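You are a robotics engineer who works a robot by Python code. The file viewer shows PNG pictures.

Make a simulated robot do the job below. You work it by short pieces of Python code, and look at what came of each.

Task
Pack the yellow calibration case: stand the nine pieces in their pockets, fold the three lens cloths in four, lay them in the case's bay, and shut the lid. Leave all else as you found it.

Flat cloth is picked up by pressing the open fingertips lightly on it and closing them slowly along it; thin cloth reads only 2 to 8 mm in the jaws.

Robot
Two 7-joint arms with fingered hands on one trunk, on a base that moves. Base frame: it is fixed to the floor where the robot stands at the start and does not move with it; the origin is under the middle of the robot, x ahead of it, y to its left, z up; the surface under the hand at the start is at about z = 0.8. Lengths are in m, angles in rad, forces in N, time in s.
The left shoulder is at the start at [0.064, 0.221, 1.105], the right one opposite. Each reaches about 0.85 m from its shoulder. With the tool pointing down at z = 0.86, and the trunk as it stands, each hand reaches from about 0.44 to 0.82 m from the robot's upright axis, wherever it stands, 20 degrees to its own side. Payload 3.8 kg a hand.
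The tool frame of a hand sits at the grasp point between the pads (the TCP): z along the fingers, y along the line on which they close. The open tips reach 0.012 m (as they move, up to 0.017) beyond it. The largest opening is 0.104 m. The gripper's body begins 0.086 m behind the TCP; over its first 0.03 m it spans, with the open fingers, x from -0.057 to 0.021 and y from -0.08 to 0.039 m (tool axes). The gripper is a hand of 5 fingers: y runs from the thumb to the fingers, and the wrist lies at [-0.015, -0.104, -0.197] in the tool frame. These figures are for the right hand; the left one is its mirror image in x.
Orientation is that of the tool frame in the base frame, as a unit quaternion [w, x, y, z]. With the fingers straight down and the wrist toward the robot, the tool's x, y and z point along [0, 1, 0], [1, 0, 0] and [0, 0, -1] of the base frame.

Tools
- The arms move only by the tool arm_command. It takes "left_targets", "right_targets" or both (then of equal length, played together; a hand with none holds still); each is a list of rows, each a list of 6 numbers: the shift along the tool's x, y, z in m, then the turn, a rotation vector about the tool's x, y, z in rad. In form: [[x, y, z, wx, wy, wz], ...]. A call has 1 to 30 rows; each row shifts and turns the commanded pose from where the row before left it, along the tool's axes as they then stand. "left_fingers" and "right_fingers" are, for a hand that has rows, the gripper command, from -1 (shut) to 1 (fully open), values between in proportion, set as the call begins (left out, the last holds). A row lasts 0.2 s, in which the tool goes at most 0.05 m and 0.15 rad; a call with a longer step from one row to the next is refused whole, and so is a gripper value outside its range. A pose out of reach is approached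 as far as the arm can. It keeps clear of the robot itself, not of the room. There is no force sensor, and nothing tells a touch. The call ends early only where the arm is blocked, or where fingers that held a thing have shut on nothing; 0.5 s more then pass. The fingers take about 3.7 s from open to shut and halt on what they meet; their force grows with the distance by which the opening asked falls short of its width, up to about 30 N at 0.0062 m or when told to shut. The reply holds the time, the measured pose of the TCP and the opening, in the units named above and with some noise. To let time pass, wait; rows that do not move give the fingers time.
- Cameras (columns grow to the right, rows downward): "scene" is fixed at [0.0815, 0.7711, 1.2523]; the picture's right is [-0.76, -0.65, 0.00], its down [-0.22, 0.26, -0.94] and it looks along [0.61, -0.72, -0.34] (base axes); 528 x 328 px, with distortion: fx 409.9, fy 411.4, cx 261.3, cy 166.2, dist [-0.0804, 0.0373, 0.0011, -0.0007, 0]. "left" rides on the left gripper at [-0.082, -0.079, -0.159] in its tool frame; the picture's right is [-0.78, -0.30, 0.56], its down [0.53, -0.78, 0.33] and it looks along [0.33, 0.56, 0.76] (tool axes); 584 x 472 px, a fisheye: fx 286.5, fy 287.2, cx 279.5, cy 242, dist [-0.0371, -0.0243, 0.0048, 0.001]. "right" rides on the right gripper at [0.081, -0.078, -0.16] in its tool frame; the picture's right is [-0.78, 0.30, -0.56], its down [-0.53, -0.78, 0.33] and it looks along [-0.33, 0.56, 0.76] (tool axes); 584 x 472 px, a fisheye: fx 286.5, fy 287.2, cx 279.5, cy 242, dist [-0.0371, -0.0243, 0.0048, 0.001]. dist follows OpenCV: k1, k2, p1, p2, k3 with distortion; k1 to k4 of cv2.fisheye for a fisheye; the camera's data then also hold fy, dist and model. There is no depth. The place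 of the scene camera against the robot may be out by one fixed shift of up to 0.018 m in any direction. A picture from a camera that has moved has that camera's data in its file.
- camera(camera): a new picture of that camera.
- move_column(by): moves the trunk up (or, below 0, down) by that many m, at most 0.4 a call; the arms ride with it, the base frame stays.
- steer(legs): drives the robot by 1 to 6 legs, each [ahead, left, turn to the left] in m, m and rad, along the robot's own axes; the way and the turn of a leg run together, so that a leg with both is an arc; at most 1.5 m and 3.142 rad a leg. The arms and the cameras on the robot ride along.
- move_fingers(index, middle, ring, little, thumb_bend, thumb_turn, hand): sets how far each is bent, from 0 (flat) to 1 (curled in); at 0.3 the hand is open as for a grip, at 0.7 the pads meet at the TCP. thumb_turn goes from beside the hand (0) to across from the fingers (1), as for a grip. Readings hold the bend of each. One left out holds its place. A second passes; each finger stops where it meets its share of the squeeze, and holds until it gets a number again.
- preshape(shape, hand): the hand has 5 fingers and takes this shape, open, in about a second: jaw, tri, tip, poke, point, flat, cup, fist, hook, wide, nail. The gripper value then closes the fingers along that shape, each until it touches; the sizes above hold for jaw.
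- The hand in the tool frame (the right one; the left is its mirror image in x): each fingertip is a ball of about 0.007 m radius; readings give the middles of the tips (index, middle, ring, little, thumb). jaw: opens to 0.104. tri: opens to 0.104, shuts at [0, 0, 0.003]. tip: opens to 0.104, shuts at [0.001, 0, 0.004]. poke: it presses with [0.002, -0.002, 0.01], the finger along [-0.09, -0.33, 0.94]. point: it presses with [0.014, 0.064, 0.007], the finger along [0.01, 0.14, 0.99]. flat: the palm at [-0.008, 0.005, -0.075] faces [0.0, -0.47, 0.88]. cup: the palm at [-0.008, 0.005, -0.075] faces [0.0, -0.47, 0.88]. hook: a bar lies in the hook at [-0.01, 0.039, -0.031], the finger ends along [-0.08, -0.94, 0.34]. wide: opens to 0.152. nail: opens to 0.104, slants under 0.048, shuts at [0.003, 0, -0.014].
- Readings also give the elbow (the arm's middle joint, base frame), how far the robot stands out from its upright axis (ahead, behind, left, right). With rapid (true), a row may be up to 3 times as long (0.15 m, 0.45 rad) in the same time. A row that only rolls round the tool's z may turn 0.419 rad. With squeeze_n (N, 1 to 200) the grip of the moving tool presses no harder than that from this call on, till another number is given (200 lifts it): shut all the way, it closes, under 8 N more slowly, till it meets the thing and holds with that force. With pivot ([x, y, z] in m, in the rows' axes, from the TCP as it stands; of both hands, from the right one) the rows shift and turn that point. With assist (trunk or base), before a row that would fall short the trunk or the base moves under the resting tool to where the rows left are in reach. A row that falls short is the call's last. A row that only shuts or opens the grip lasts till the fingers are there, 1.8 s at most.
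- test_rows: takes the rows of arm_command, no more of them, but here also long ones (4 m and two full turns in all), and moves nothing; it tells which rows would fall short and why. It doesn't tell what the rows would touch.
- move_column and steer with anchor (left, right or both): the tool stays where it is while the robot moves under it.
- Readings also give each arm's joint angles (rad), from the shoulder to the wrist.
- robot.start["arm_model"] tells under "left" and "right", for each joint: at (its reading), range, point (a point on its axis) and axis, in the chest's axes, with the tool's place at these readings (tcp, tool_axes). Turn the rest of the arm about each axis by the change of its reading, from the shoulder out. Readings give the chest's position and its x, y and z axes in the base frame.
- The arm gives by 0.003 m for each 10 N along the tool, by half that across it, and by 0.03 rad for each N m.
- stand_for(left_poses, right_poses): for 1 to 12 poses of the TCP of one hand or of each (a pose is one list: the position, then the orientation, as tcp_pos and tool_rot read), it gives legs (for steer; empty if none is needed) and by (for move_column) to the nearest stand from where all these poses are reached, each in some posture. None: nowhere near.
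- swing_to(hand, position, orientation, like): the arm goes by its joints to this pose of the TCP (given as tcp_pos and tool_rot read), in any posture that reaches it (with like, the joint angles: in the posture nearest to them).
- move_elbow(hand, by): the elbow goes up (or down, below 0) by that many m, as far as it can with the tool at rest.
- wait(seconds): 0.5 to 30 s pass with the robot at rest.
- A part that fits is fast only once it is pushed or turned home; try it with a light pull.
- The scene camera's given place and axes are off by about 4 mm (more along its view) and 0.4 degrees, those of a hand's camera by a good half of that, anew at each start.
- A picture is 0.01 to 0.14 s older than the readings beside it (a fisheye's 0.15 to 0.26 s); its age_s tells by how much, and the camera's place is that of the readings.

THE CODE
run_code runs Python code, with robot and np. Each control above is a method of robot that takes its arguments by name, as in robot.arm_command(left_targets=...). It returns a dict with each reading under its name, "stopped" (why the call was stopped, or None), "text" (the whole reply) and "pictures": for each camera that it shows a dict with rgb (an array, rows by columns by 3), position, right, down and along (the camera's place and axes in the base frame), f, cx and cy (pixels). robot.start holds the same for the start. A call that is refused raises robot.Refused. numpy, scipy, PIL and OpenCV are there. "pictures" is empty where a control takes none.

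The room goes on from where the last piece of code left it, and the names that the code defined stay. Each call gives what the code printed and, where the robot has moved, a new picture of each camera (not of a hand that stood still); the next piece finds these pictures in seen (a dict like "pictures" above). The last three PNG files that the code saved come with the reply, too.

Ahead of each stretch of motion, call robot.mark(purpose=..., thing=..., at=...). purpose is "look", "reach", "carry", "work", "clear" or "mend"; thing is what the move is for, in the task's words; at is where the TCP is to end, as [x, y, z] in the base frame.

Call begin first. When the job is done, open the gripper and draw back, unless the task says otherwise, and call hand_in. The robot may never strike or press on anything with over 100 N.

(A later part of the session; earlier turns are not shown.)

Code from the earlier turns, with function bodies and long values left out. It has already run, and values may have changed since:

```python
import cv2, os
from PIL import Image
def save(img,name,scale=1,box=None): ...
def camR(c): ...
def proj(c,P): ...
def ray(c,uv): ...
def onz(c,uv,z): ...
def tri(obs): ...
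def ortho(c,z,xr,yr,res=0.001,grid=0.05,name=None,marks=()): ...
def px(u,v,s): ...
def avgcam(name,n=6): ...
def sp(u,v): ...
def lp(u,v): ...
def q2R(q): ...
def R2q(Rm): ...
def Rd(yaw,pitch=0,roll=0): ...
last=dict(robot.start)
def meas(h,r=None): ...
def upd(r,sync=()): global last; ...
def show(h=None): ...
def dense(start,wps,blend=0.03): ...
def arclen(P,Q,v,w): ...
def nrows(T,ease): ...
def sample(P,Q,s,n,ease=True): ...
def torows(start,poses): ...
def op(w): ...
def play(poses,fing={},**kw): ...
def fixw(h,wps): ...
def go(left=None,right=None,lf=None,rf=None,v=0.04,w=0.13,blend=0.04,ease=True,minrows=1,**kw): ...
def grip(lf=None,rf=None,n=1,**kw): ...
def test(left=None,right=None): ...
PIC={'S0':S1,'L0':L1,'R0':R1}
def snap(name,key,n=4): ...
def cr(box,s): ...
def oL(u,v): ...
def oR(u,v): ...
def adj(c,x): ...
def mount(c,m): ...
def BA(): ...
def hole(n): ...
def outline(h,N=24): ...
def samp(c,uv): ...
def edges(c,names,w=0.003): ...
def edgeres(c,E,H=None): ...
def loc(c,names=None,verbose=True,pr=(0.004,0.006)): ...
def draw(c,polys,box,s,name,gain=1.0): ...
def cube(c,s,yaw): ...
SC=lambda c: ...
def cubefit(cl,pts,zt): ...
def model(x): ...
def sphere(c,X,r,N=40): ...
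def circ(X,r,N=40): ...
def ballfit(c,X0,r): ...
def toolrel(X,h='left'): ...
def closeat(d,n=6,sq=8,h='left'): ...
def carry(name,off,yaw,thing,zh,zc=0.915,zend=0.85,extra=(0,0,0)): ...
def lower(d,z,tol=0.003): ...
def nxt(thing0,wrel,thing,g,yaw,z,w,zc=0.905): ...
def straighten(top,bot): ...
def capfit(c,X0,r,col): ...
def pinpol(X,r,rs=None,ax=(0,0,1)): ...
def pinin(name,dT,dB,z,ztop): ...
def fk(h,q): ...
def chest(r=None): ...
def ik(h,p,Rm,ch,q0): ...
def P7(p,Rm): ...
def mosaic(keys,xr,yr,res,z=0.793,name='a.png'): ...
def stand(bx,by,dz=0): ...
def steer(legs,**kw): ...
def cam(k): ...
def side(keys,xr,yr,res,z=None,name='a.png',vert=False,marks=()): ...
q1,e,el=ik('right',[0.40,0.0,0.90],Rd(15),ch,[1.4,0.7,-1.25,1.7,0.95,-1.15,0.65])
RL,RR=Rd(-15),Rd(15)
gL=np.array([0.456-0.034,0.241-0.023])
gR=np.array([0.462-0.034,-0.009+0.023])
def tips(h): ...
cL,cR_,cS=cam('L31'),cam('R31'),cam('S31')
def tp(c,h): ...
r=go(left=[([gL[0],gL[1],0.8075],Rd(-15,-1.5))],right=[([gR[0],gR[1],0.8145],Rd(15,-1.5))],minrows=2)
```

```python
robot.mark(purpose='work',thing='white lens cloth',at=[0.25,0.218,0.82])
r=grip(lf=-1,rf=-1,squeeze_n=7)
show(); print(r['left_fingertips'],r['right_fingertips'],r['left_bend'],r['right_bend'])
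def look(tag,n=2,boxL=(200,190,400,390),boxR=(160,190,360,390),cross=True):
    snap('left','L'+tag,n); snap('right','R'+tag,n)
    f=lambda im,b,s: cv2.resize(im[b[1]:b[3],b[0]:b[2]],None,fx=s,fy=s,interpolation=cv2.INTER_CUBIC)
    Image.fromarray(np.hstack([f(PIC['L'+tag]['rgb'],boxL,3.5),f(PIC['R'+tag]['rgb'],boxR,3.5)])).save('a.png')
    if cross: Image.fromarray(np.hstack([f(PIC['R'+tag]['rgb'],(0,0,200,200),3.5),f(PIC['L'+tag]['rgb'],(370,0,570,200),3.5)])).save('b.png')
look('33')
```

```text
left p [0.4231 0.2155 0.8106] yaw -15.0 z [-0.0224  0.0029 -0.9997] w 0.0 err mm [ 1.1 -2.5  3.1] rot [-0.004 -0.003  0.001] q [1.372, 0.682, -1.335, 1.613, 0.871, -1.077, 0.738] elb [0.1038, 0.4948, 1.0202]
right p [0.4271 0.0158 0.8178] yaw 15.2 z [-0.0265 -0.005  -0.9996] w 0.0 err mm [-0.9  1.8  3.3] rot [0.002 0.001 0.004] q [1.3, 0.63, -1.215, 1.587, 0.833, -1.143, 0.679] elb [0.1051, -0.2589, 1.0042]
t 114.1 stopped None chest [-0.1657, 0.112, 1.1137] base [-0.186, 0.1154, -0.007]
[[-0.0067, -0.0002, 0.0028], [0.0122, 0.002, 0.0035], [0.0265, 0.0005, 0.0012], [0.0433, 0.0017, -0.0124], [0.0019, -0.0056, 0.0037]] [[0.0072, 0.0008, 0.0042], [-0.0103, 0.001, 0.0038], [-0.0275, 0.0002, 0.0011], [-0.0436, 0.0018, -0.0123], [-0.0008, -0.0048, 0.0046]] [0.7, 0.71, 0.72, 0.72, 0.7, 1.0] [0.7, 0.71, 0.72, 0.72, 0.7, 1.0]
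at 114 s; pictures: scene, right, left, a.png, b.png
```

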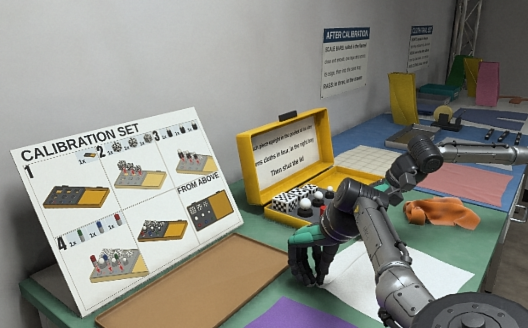

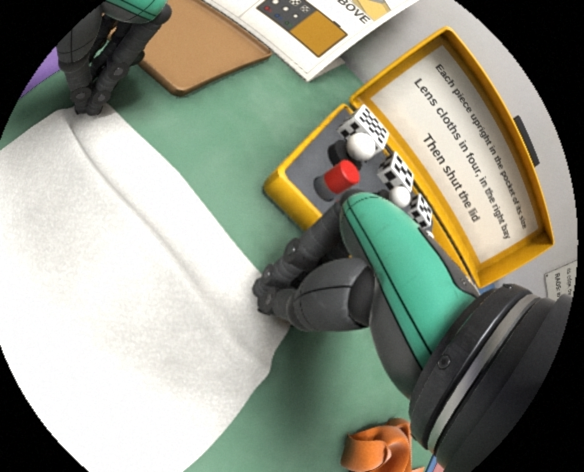

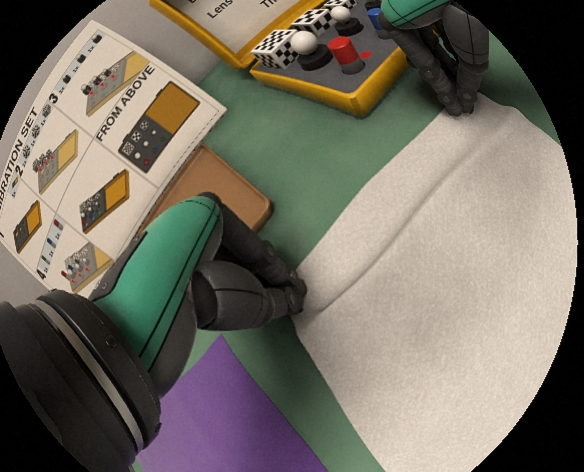

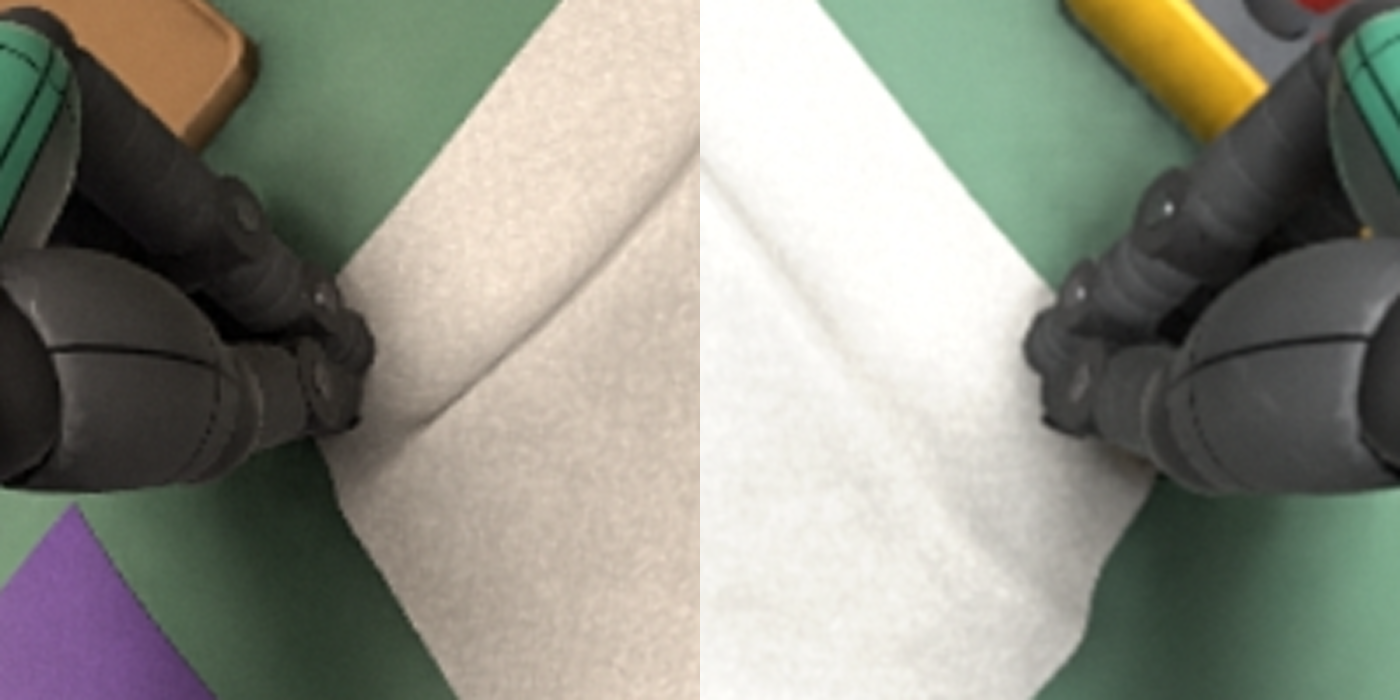

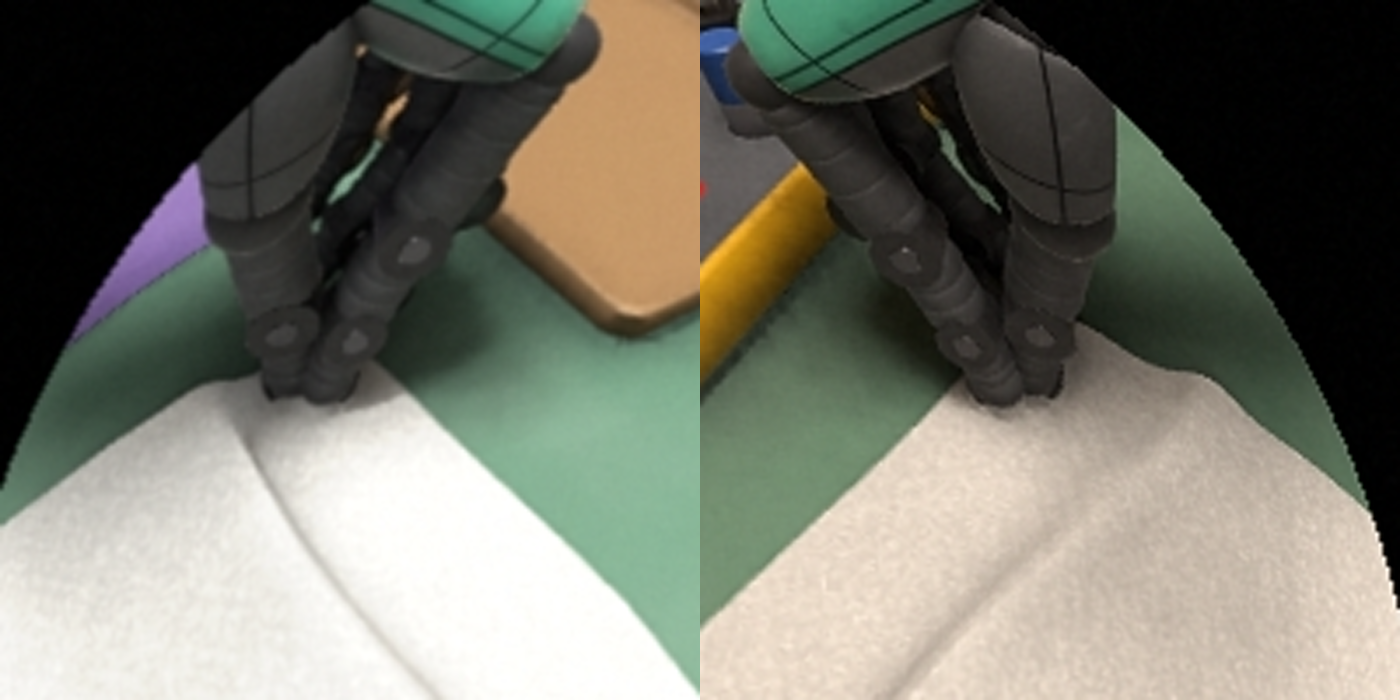

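```python
robot.mark(purpose='mend',thing='white lens cloth',at=[float(gL[0]),float(gL[1]),0.808])
r=grip(lf=op(0.036),rf=op(0.036))
def zs(): return [round(last[h+'_tcp_pos'][2],4) for h in ('left','right')],[round(float(np.degrees(np.arcsin(meas(h)[1][2,1]))),2) for h in ('left','right')],[[round(t[2],4) for t in (last[h+'_fingertips'][0],last[h+'_fingertips'][1],last[h+'_fingertips'][4])] for h in ('left','right')]
print(zs())
for pit in (1.0,3.5):
    r=go(left=[([gL[0],gL[1],0.8070],Rd(-15,pit))],right=[([gR[0],gR[1],0.8145],Rd(15,pit))],minrows=1); print(pit,zs())
show(); look('34')
```

```text
([0.8109, 0.8172], [-1.15, -1.33], [[0.0047, 0.0037, 0.0032], [0.0028, 0.0027, 0.0022]])
1.0 ([0.8101, 0.8174], [0.99, 1.06], [[0.0042, 0.0042, 0.0033], [0.004, 0.0049, 0.0034]])
3.5 ([0.8116, 0.8183], [3.51, 3.26], [[0.0042, 0.0042, 0.0026], [0.004, 0.0049, 0.0026]])
left p [0.4227 0.217  0.8116] yaw -15.0 z [ 0.0594 -0.015  -0.9981] w 0.0363 err mm [ 0.7 -1.   4.6] rot [ 0.001 -0.    -0.001] q [1.339, 0.726, -1.333, 1.681, 0.771, -1.019, 0.803] elb [0.094, 0.5048, 1.0159]
right p [0.4265 0.0149 0.8183] yaw 15.4 z [ 0.0553  0.0132 -0.9984] w 0.0277 err mm [-1.5  0.9  3.8] rot [-0.003  0.004  0.006] q [1.264, 0.672, -1.213, 1.656, 0.744, -1.082, 0.735] elb [0.095, -0.2698, 0.9989]
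t 117.9 stopped None chest [-0.1663, 0.112, 1.1138] base [-0.186, 0.1154, -0.007]
at 118 s; pictures: scene, right, left, a.png, b.png
```

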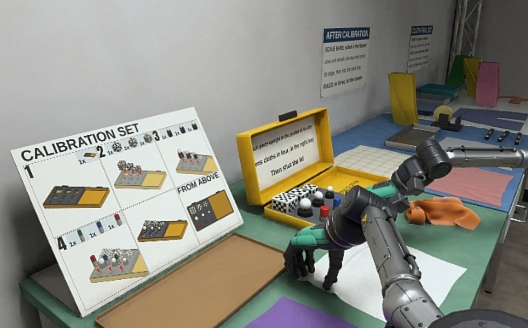

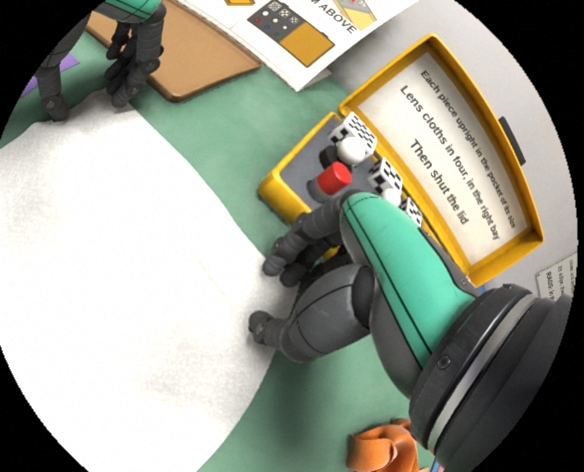

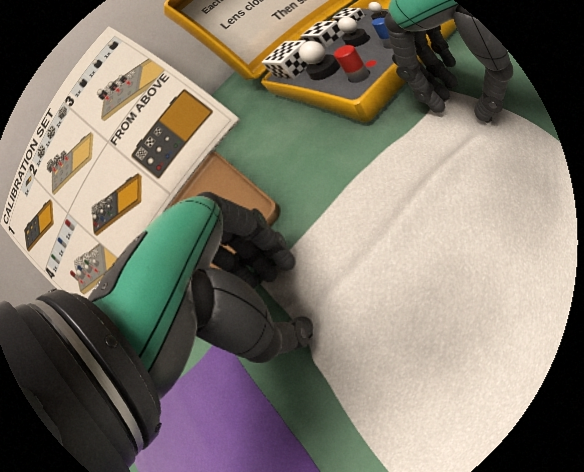

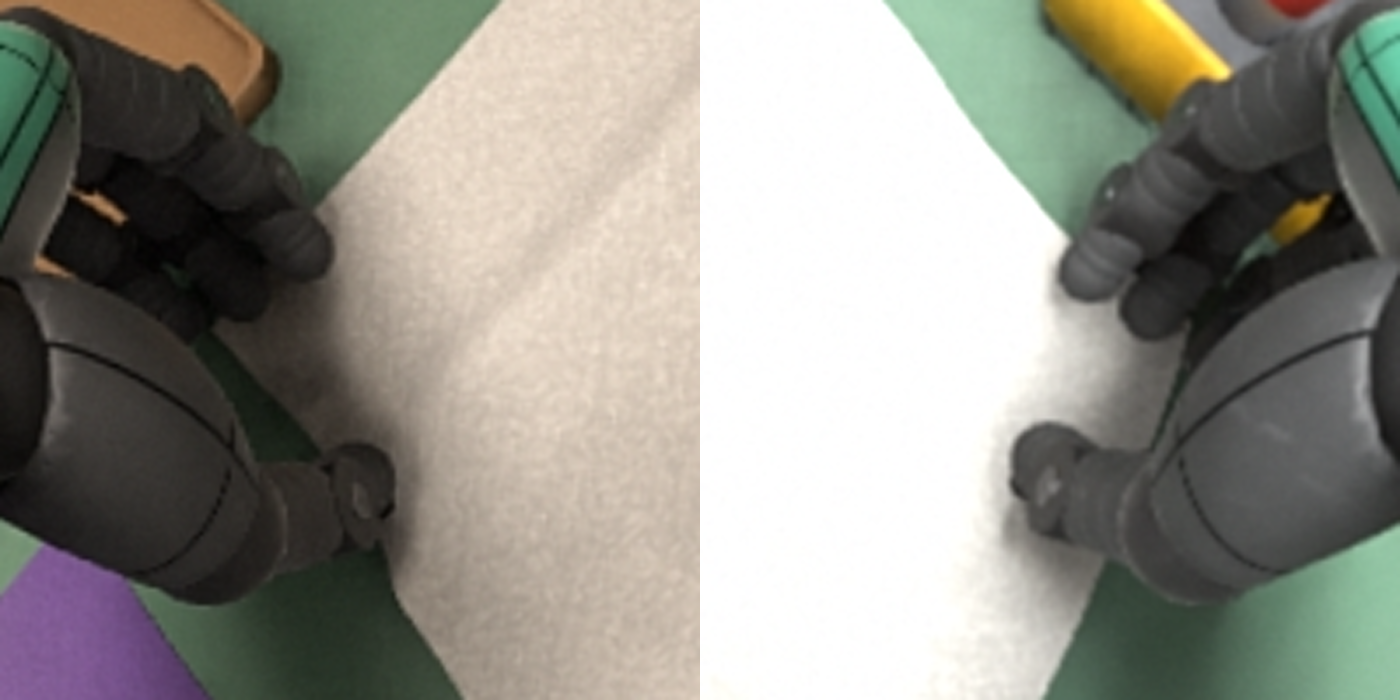

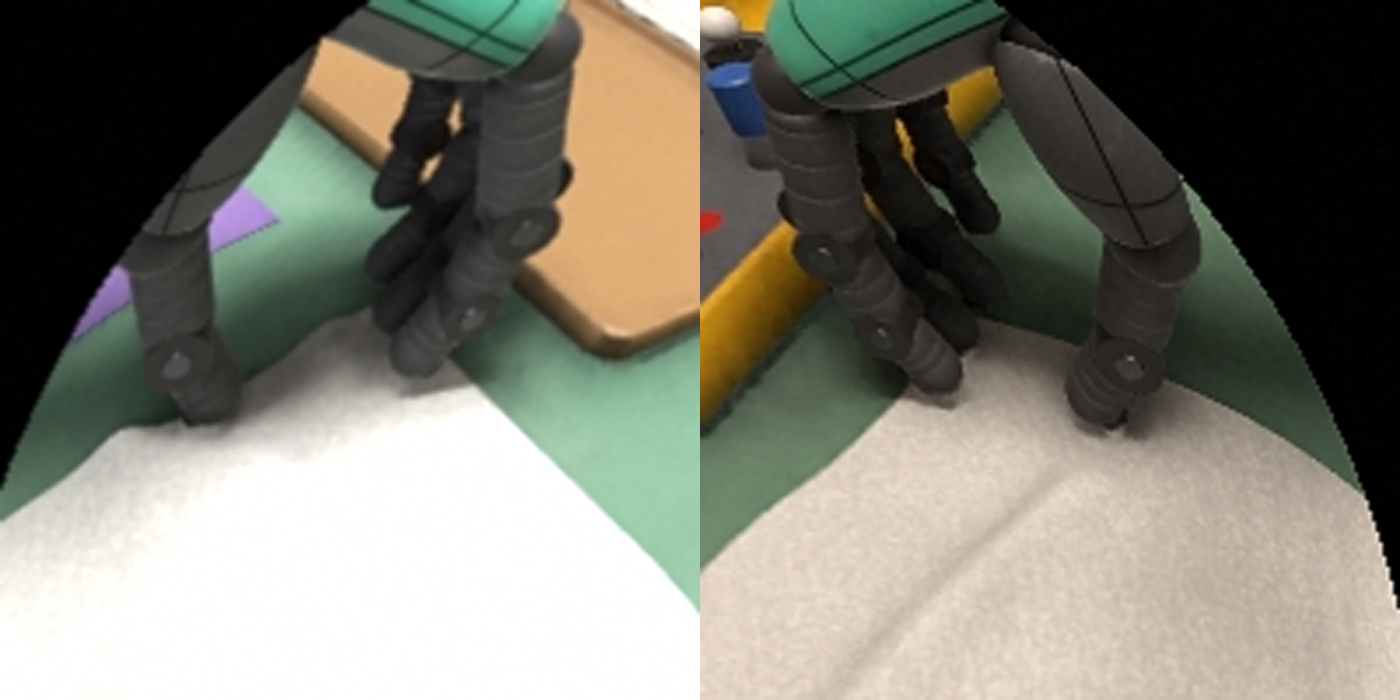

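```python
r=go(left=[([gL[0],gL[1],0.8068],Rd(-15,0.5))],right=[([gR[0],gR[1],0.8140],Rd(15,0.5))],minrows=1); print(zs())
robot.mark(purpose='work',thing='white lens cloth',at=[0.25,0.218,0.82])
r=grip(lf=-1,rf=-1,squeeze_n=7)
show(); print(r['left_fingertips'],r['right_fingertips'],r['left_bend'],r['right_bend'])
look('35')
```

```text
([0.8099, 0.8175], [0.48, 0.57], [[0.0042, 0.0042, 0.0023], [0.0038, 0.0027, 0.003]])
left p [0.4231 0.2172 0.8103] yaw -15.0 z [ 0.0072  0.0005 -1.    ] w 0.0371 err mm [ 1.1 -0.8  3.5] rot [0.003 0.001 0.001] q [1.356, 0.7, -1.333, 1.639, 0.831, -1.058, 0.761] elb [0.1, 0.499, 1.018]
right p [0.4272 0.0145 0.8162] yaw 15.3 z [ 0.0124  0.0031 -0.9999] w 0.0083 err mm [-0.8  0.5  2.2] rot [ 0.001 -0.004  0.005] q [1.279, 0.651, -1.211, 1.618, 0.791, -1.112, 0.7] elb [0.1, -0.264, 1.0011]
t 123.7 stopped None chest [-0.1655, 0.112, 1.1137] base [-0.186, 0.1154, -0.007]
[[-0.0062, 0.0247, 0.0042], [0.0104, 0.0252, 0.0042], [0.0271, 0.0257, -0.0004], [0.043, 0.0281, -0.0118], [0.0004, -0.026, 0.0031]] [[0.006, 0.0069, 0.0016], [-0.0096, 0.008, 0.003], [-0.0271, 0.0047, 0.0], [-0.0421, 0.0066, -0.0122], [0.0009, -0.0044, -0.0002]] [0.56, 0.56, 0.56, 0.56, 0.56, 1.0] [0.71, 0.7, 0.71, 0.71, 0.67, 1.0]
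at 124 s; pictures: scene, right, left, a.png, b.png
```

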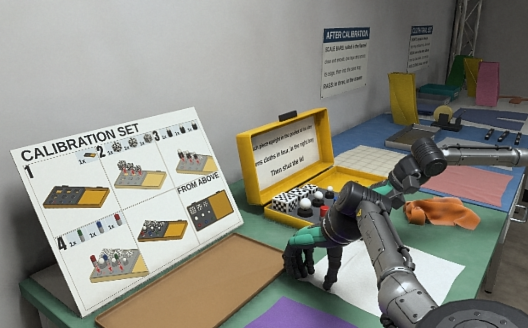

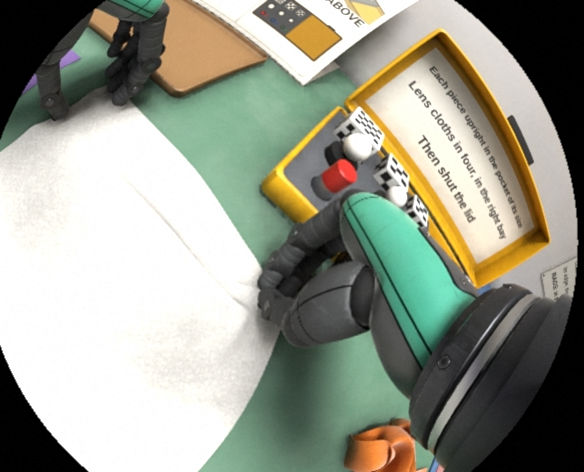

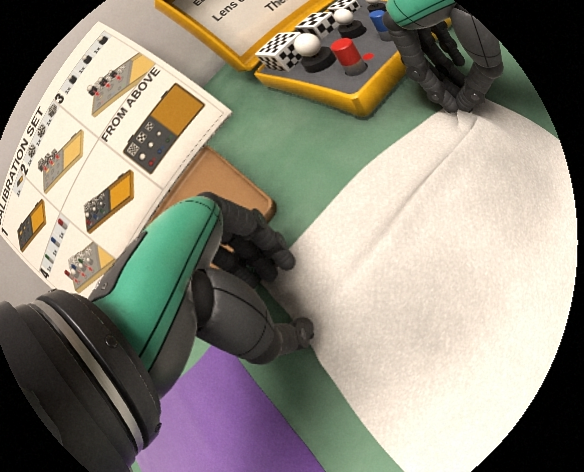

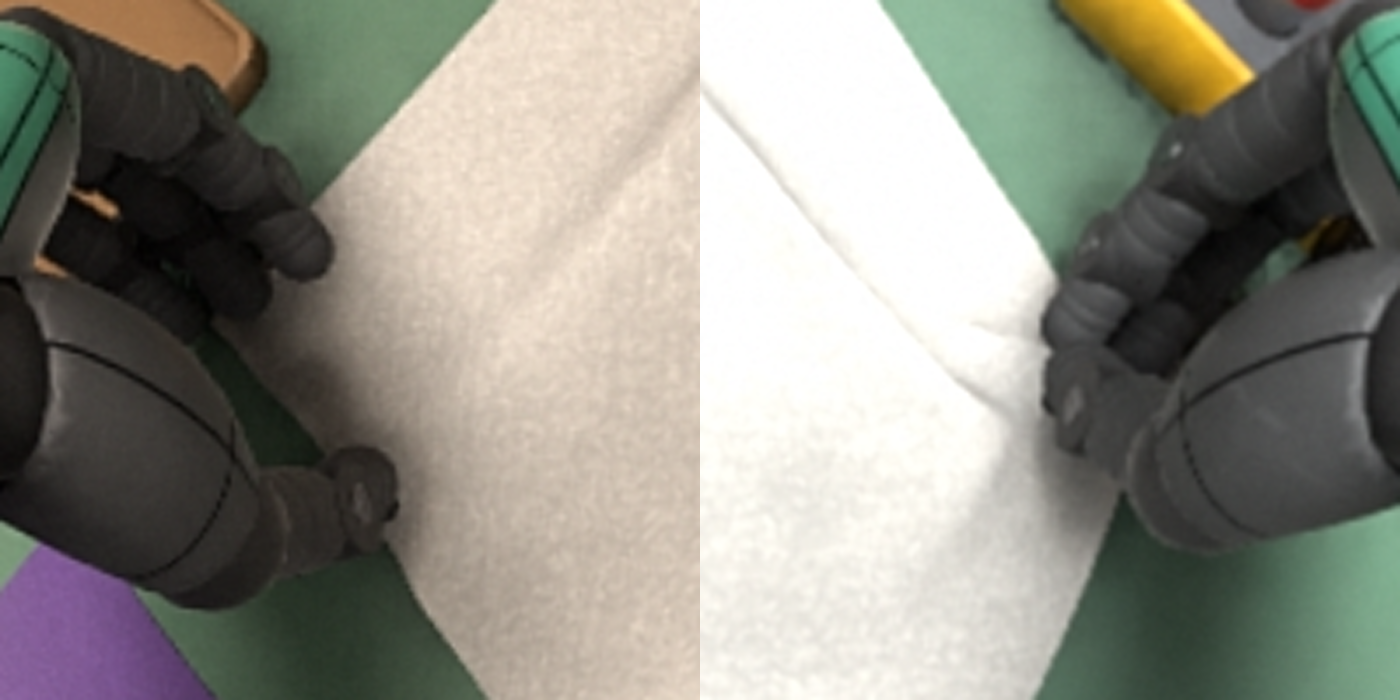

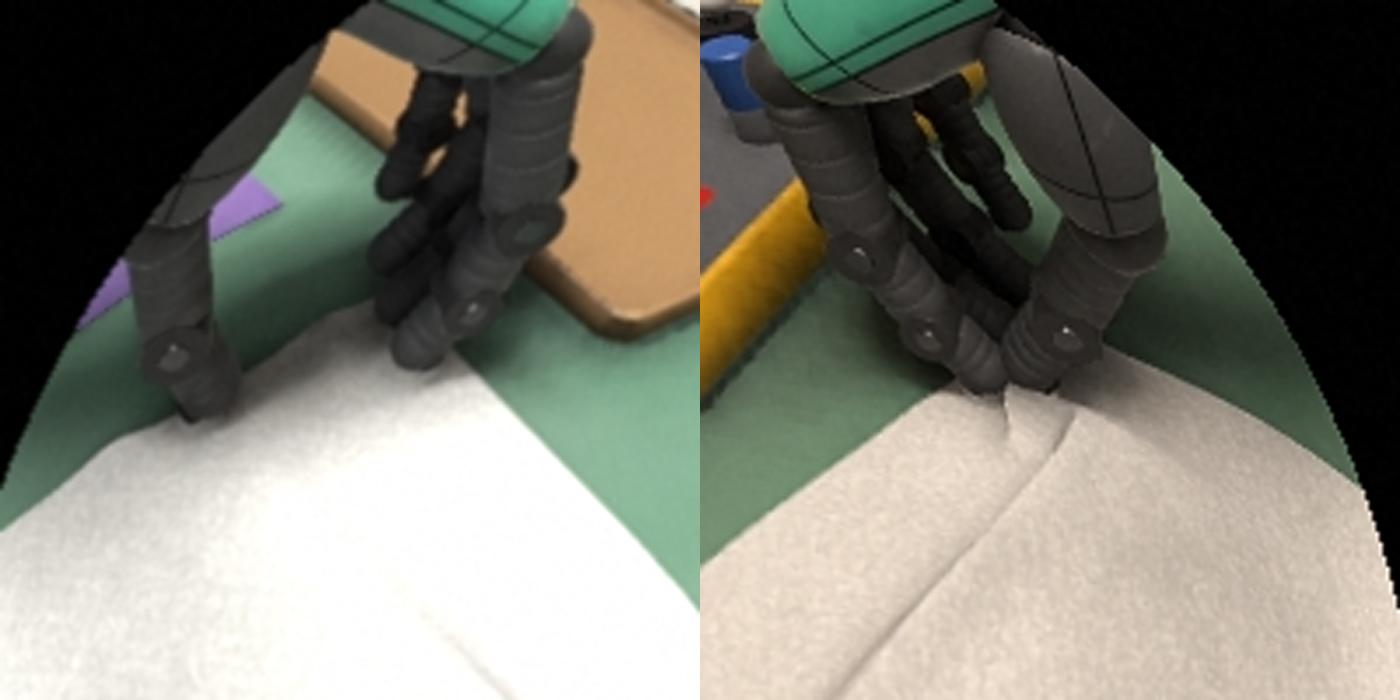

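```python
r=play({'left':[(np.array([gL[0],gL[1],0.8086]),Rd(-15,0.4))]*8},{'left':-1},squeeze_n=20)
show(); print(r['left_fingertips'],r['right_fingertips'],r['left_bend'],r['right_bend'])
look('36')
```

```text
left p [0.4231 0.217  0.8103] yaw -15.0 z [ 0.0072  0.0005 -1.    ] w 0.0373 err mm [ 1.1 -1.   1.7] rot [ 0.002 -0.     0.001] q [1.356, 0.7, -1.333, 1.639, 0.831, -1.058, 0.761] elb [0.1, 0.499, 1.018]
right p [0.4273 0.0145 0.8162] yaw 15.3 z [ 0.0124  0.0031 -0.9999] w 0.0084 err mm [-0.7  0.5  2.2] rot [ 0.001 -0.004  0.005] q [1.279, 0.651, -1.211, 1.618, 0.791, -1.112, 0.7] elb [0.1, -0.264, 1.0011]
t 125.4 stopped None chest [-0.1654, 0.1121, 1.1137] base [-0.186, 0.1154, -0.007]
[[-0.0062, 0.0247, 0.0042], [0.0104, 0.0252, 0.0042], [0.0271, 0.0257, -0.0004], [0.043, 0.0281, -0.0118], [0.0004, -0.026, 0.0031]] [[0.006, 0.0069, 0.0016], [-0.0096, 0.008, 0.003], [-0.0271, 0.0047, 0.0], [-0.0421, 0.0066, -0.0122], [0.0, -0.0049, -0.0005]] [0.56, 0.56, 0.56, 0.56, 0.56, 1.0] [0.71, 0.7, 0.71, 0.71, 0.67, 1.0]
at 125 s; pictures: scene, a.png, b.png
```

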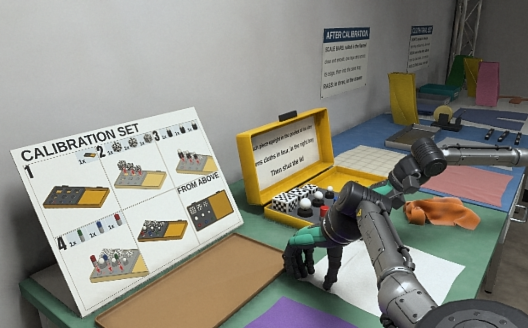

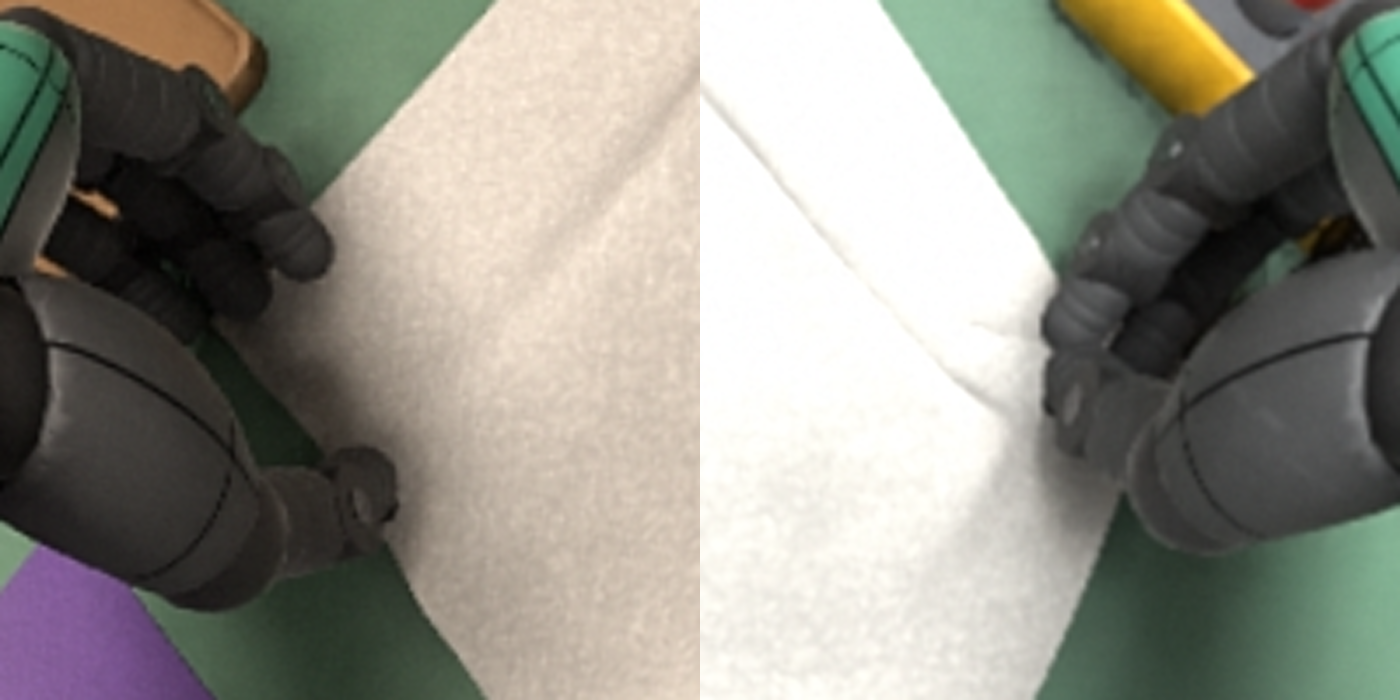

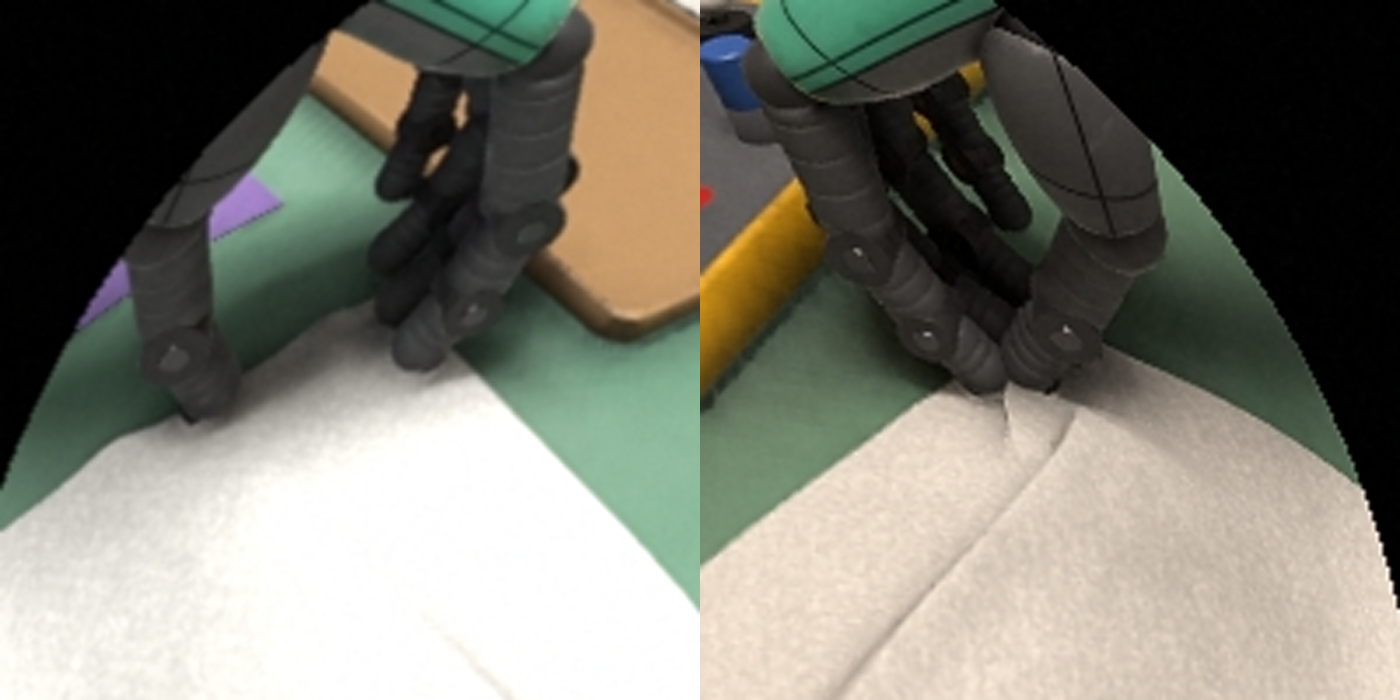

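```python
r=play({'left':[(np.array([gL[0],gL[1],0.8092]),Rd(-15,0.4))]*2},{'left':op(0.042)},squeeze_n=200)
show('left'); print(r['left_fingertips'])
r=grip(lf=-1)
show('left'); print(r['left_fingertips'],r['left_bend']); print(r['text'][:300])
look('37')
```

```text
left p [0.4233 0.2167 0.81  ] yaw -15.0 z [ 0.0088  0.0017 -1.    ] w 0.0425 err mm [ 1.3 -1.3  0.8] rot [ 0.004 -0.002  0.001] q [1.356, 0.7, -1.333, 1.641, 0.829, -1.059, 0.763] elb [0.1, 0.499, 1.018]
t 126.3 stopped None chest [-0.1651, 0.1121, 1.1138] base [-0.186, 0.1154, -0.007]
[[-0.0056, 0.028, 0.0041], [0.0112, 0.0282, 0.0042], [0.0266, 0.0287, 0.0], [0.0435, 0.0299, -0.0122], [-0.0002, -0.0296, 0.0031]]
left p [0.4229 0.2157 0.8115] yaw -15.0 z [ 0.0112 -0.0015 -0.9999] w 0.0 err mm [ 0.9 -2.3  2.3] rot [ 0.    -0.004  0.001] q [1.356, 0.7, -1.332, 1.642, 0.829, -1.058, 0.763] elb [0.1, 0.499, 1.018]
t 129.0 stopped None chest [-0.1654, 0.1119, 1.1138] base [-0.186, 0.1154, -0.007]
[[-0.0068, 0.0019, 0.0044], [0.0126, 0.0035, 0.0048], [0.0275, -0.0001, -0.0005], [0.0437, 0.0023, -0.0119], [0.0022, 0.0024, 0.0024]] [0.7, 0.7, 0.72, 0.72, 0.7, 1.0]
time_s: 129.0
left_tcp_pos: [0.4229, 0.2157, 0.8115]
left_tool_rot: [0.004, 0.793, 0.609, 0.004]
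left_width: 0.0
left_shape: jaw
left_bend: [0.7, 0.7, 0.72, 0.72, 0.7, 1.0]
left_fingertips: [[-0.0068, 0.0019, 0.0044], [0.0126, 0.0035, 0.0048], [0.0275, -0.0001, -0.0005], [0.0437, 0.0023, -0.0119], [
at 129 s; pictures: scene, left, a.png, b.png
```

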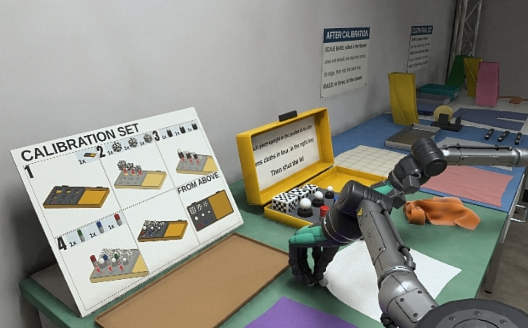

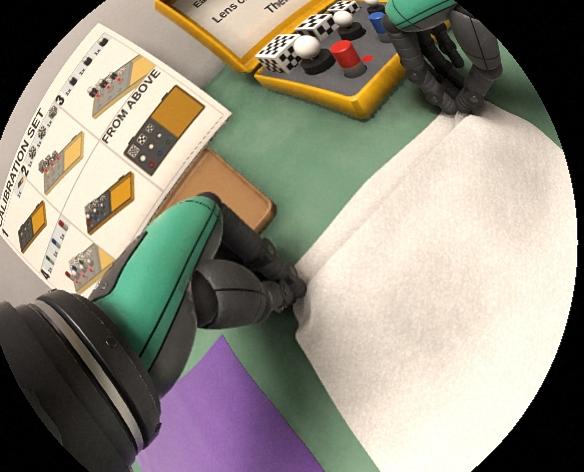

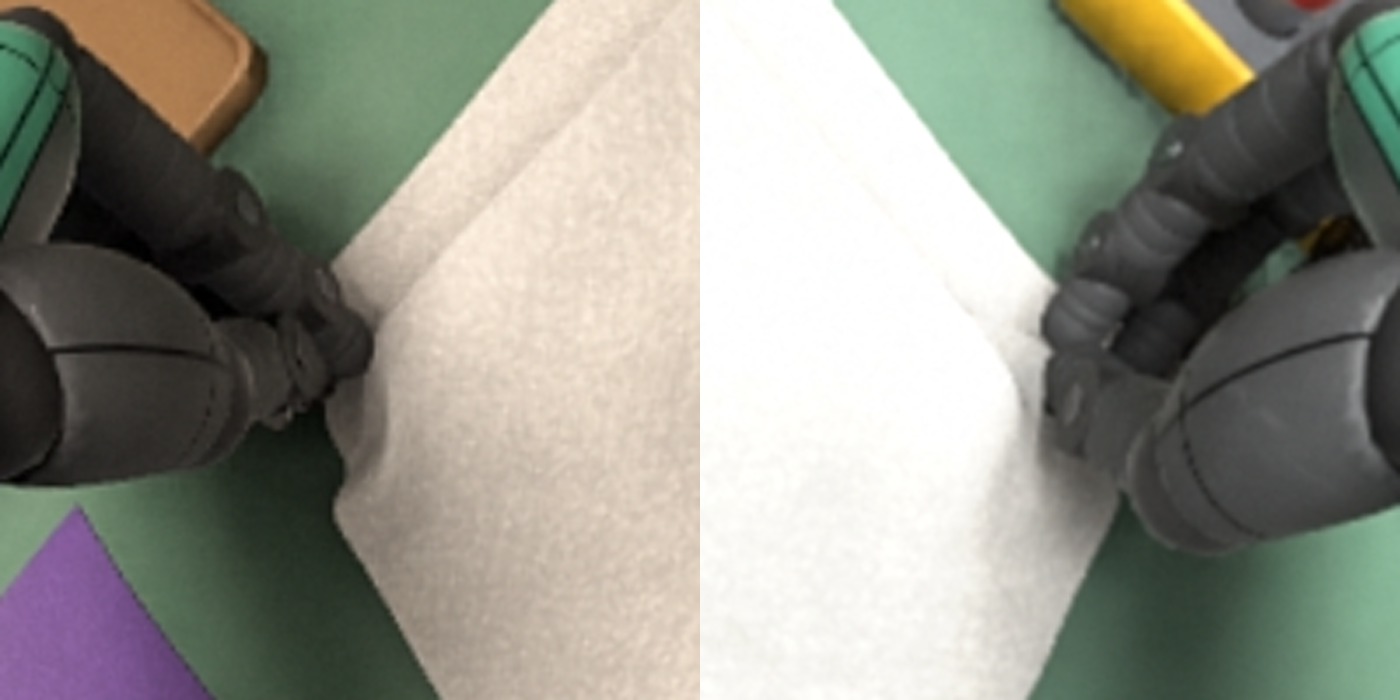

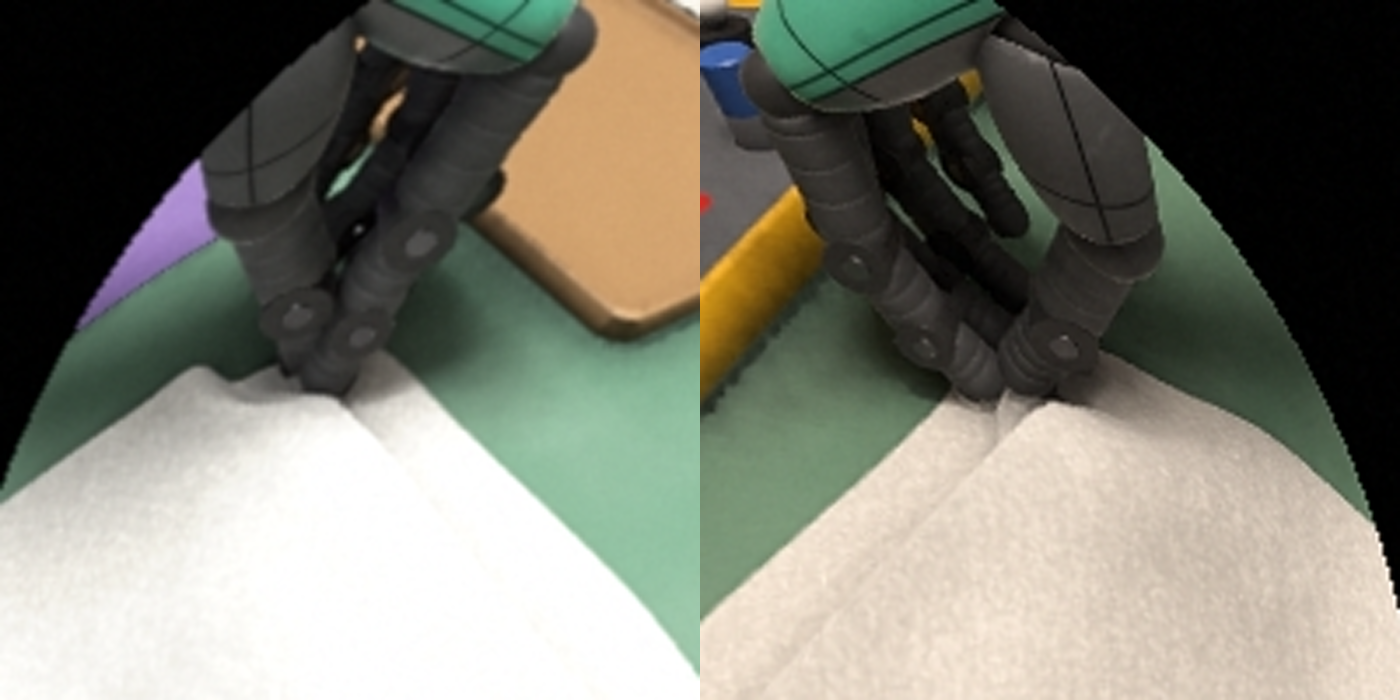

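```python
r=go(left=[([gL[0]-0.004,gL[1],0.84],Rd(-15))],right=[([gR[0]-0.004,gR[1],0.847],Rd(15))],v=0.01)
show(); print(r['left_fingertips'],r['right_fingertips'])
look('38')
```

```text
STOPPED stopped in row 5 (right hand): the held thing left the tool; the commanded pose is now the measured one
time_s: 130.5
left_tcp_pos: [0.4194, 0.2172, 0.8407]
left_tool_rot: [0.002, 0.793, 0.61, 0.0]
left_width: 0.0
left_shape: jaw
left_bend: [0.71, 0.7, 0.72, 0.72, 0.7, 1.0]
left_fingertips: [[-0.0075, 0.0016, 0.0045], [0.0126, 0.0035, 0.0048], [0.0275, -0.0001, -0.0005], [0.0437, 0.0023, -0.0119], [0.0022, 0.0024, 0.0024]]
left_joint angles: [1.415, 0.723, -1.325, 1.684, 0.89, -1.11, 0.761]
left_elbow: [0.102, 0.5051, 1.0319]
right_tcp_pos: [0.4237, 0.0144, 0.8476]
right_tool_rot: [0.002, 0.607, 0.795, -0.002]
right_width: 0.0
right_shape: jaw
right_bend: [0.7, 0.71, 0.71, 0.71, 0.7, 1.0]
right_
left p [0.4194 0.2172 0.8407] yaw -14.9 z [ 0.0024 -0.0032 -1.    ] w 0.0 err mm [0. 0. 0.] rot [0. 0. 0.] q [1.415, 0.723, -1.325, 1.684, 0.89, -1.11, 0.761] elb [0.102, 0.5051, 1.0319]
right p [0.4237 0.0144 0.8476] yaw 15.3 z [ 0.0008 -0.0056 -1.    ] w 0.0 err mm [0. 0. 0.] rot [0. 0. 0.] q [1.346, 0.667, -1.21, 1.658, 0.848, -1.18, 0.702] elb [0.104, -0.268, 1.015]
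t 130.5 stopped stopped in row 5 (right hand): the held thing left the tool; the commanded pose is now the measured one chest [-0.1641, 0.1121, 1.1127] base [-0.186, 0.1154, -0.007]
[[-0.0075, 0.0016, 0.0045], [0.0126, 0.0035, 0.0048], [0.0275, -0.0001, -0.0005], [0.0437, 0.0023, -0.0119], [0.0022, 0.0024, 0.0024]] [[0.0061, 0.0048, 0.0043], [-0.0111, 0.0046, 0.0035], [-0.0271, 0.003, 0.0003], [-0.0431, 0.0047, -0.0119], [-0.0002, -0.0052, 0.0026]]
at 131 s; pictures: scene, right, left, a.png, b.png
```

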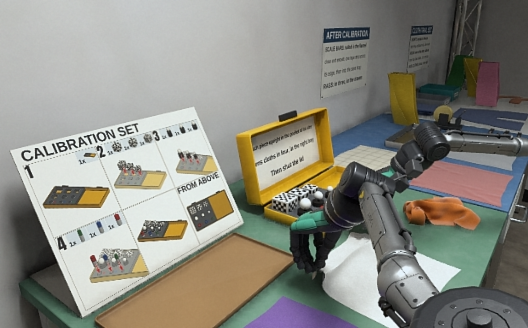

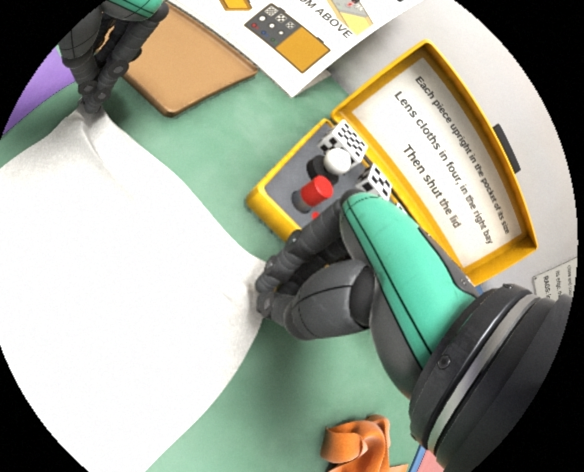

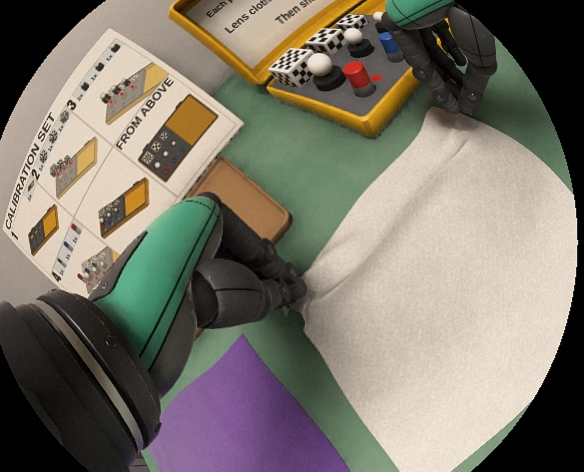

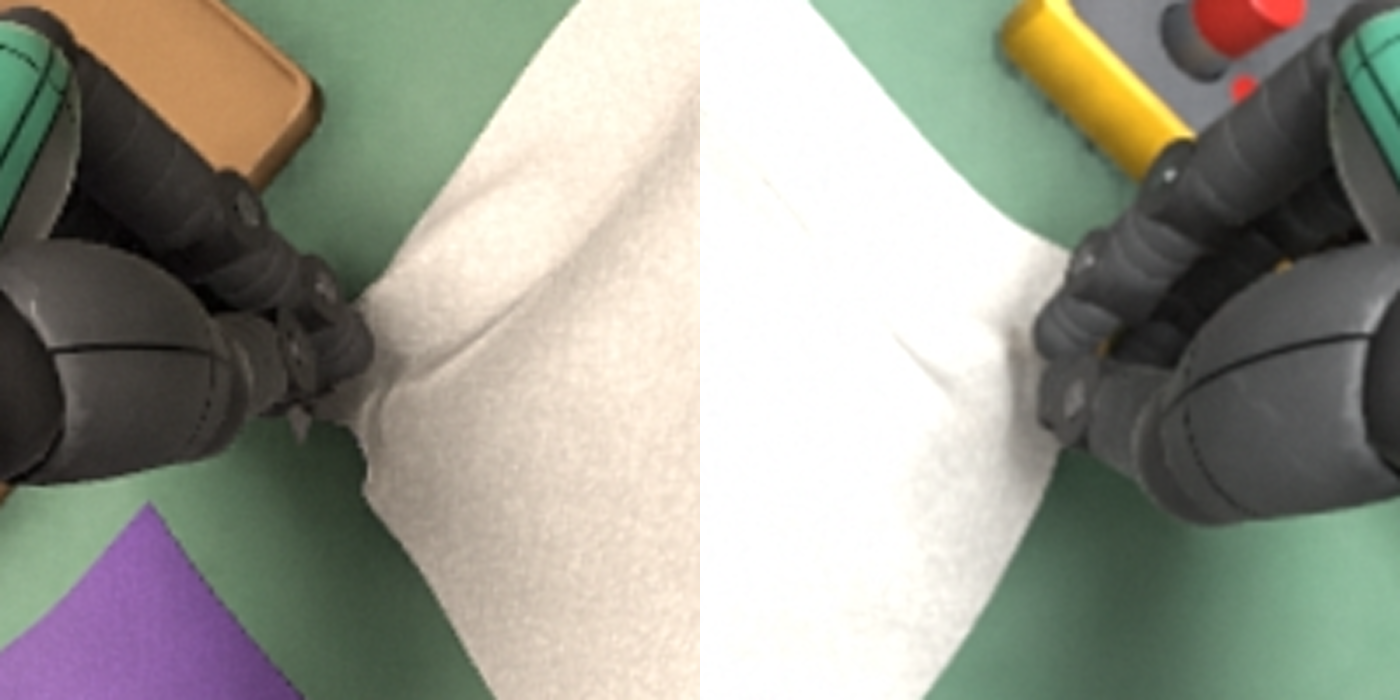

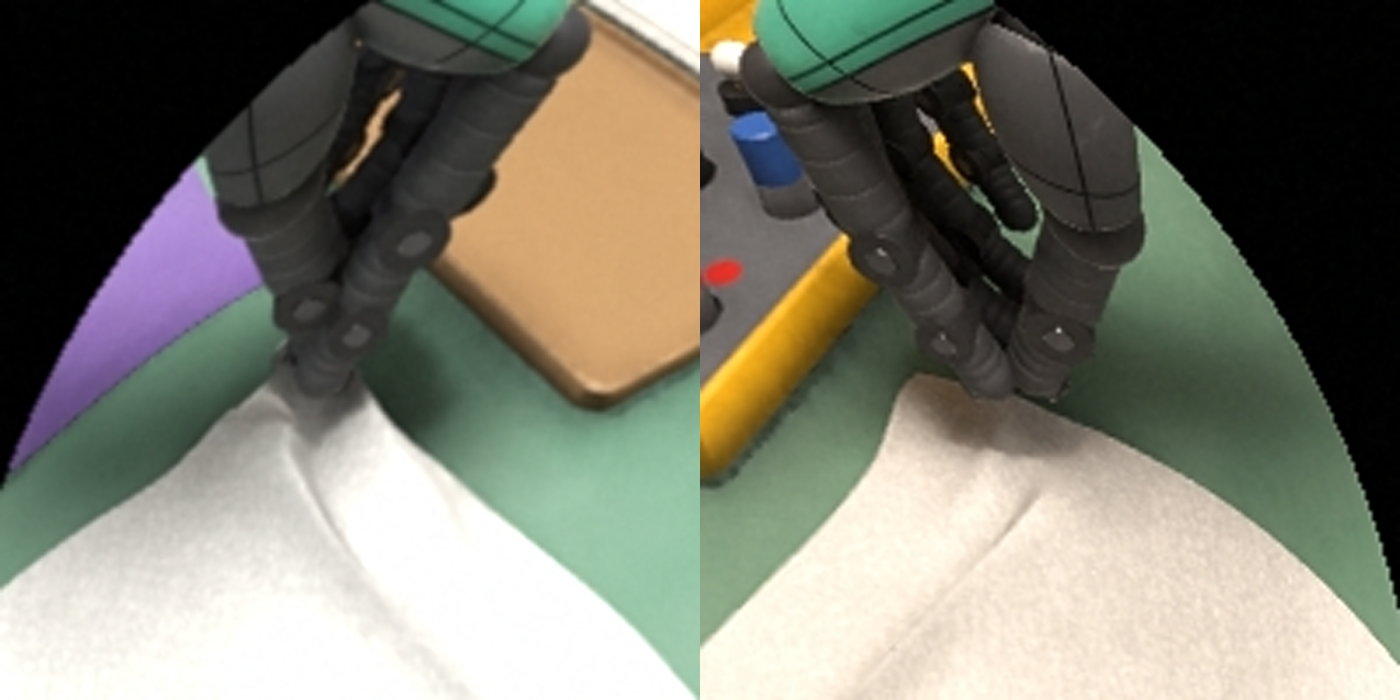

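```python
side(['L38','R38'],(0.17,0.52),(-0.1,0.32),0.0006,z=0.794)
snap('scene','S38',2); save(PIC['S38']['rgb'],'b.png',6,(280,200,480,328))
```

```text
at 131 s; pictures: a.png, b.png
```

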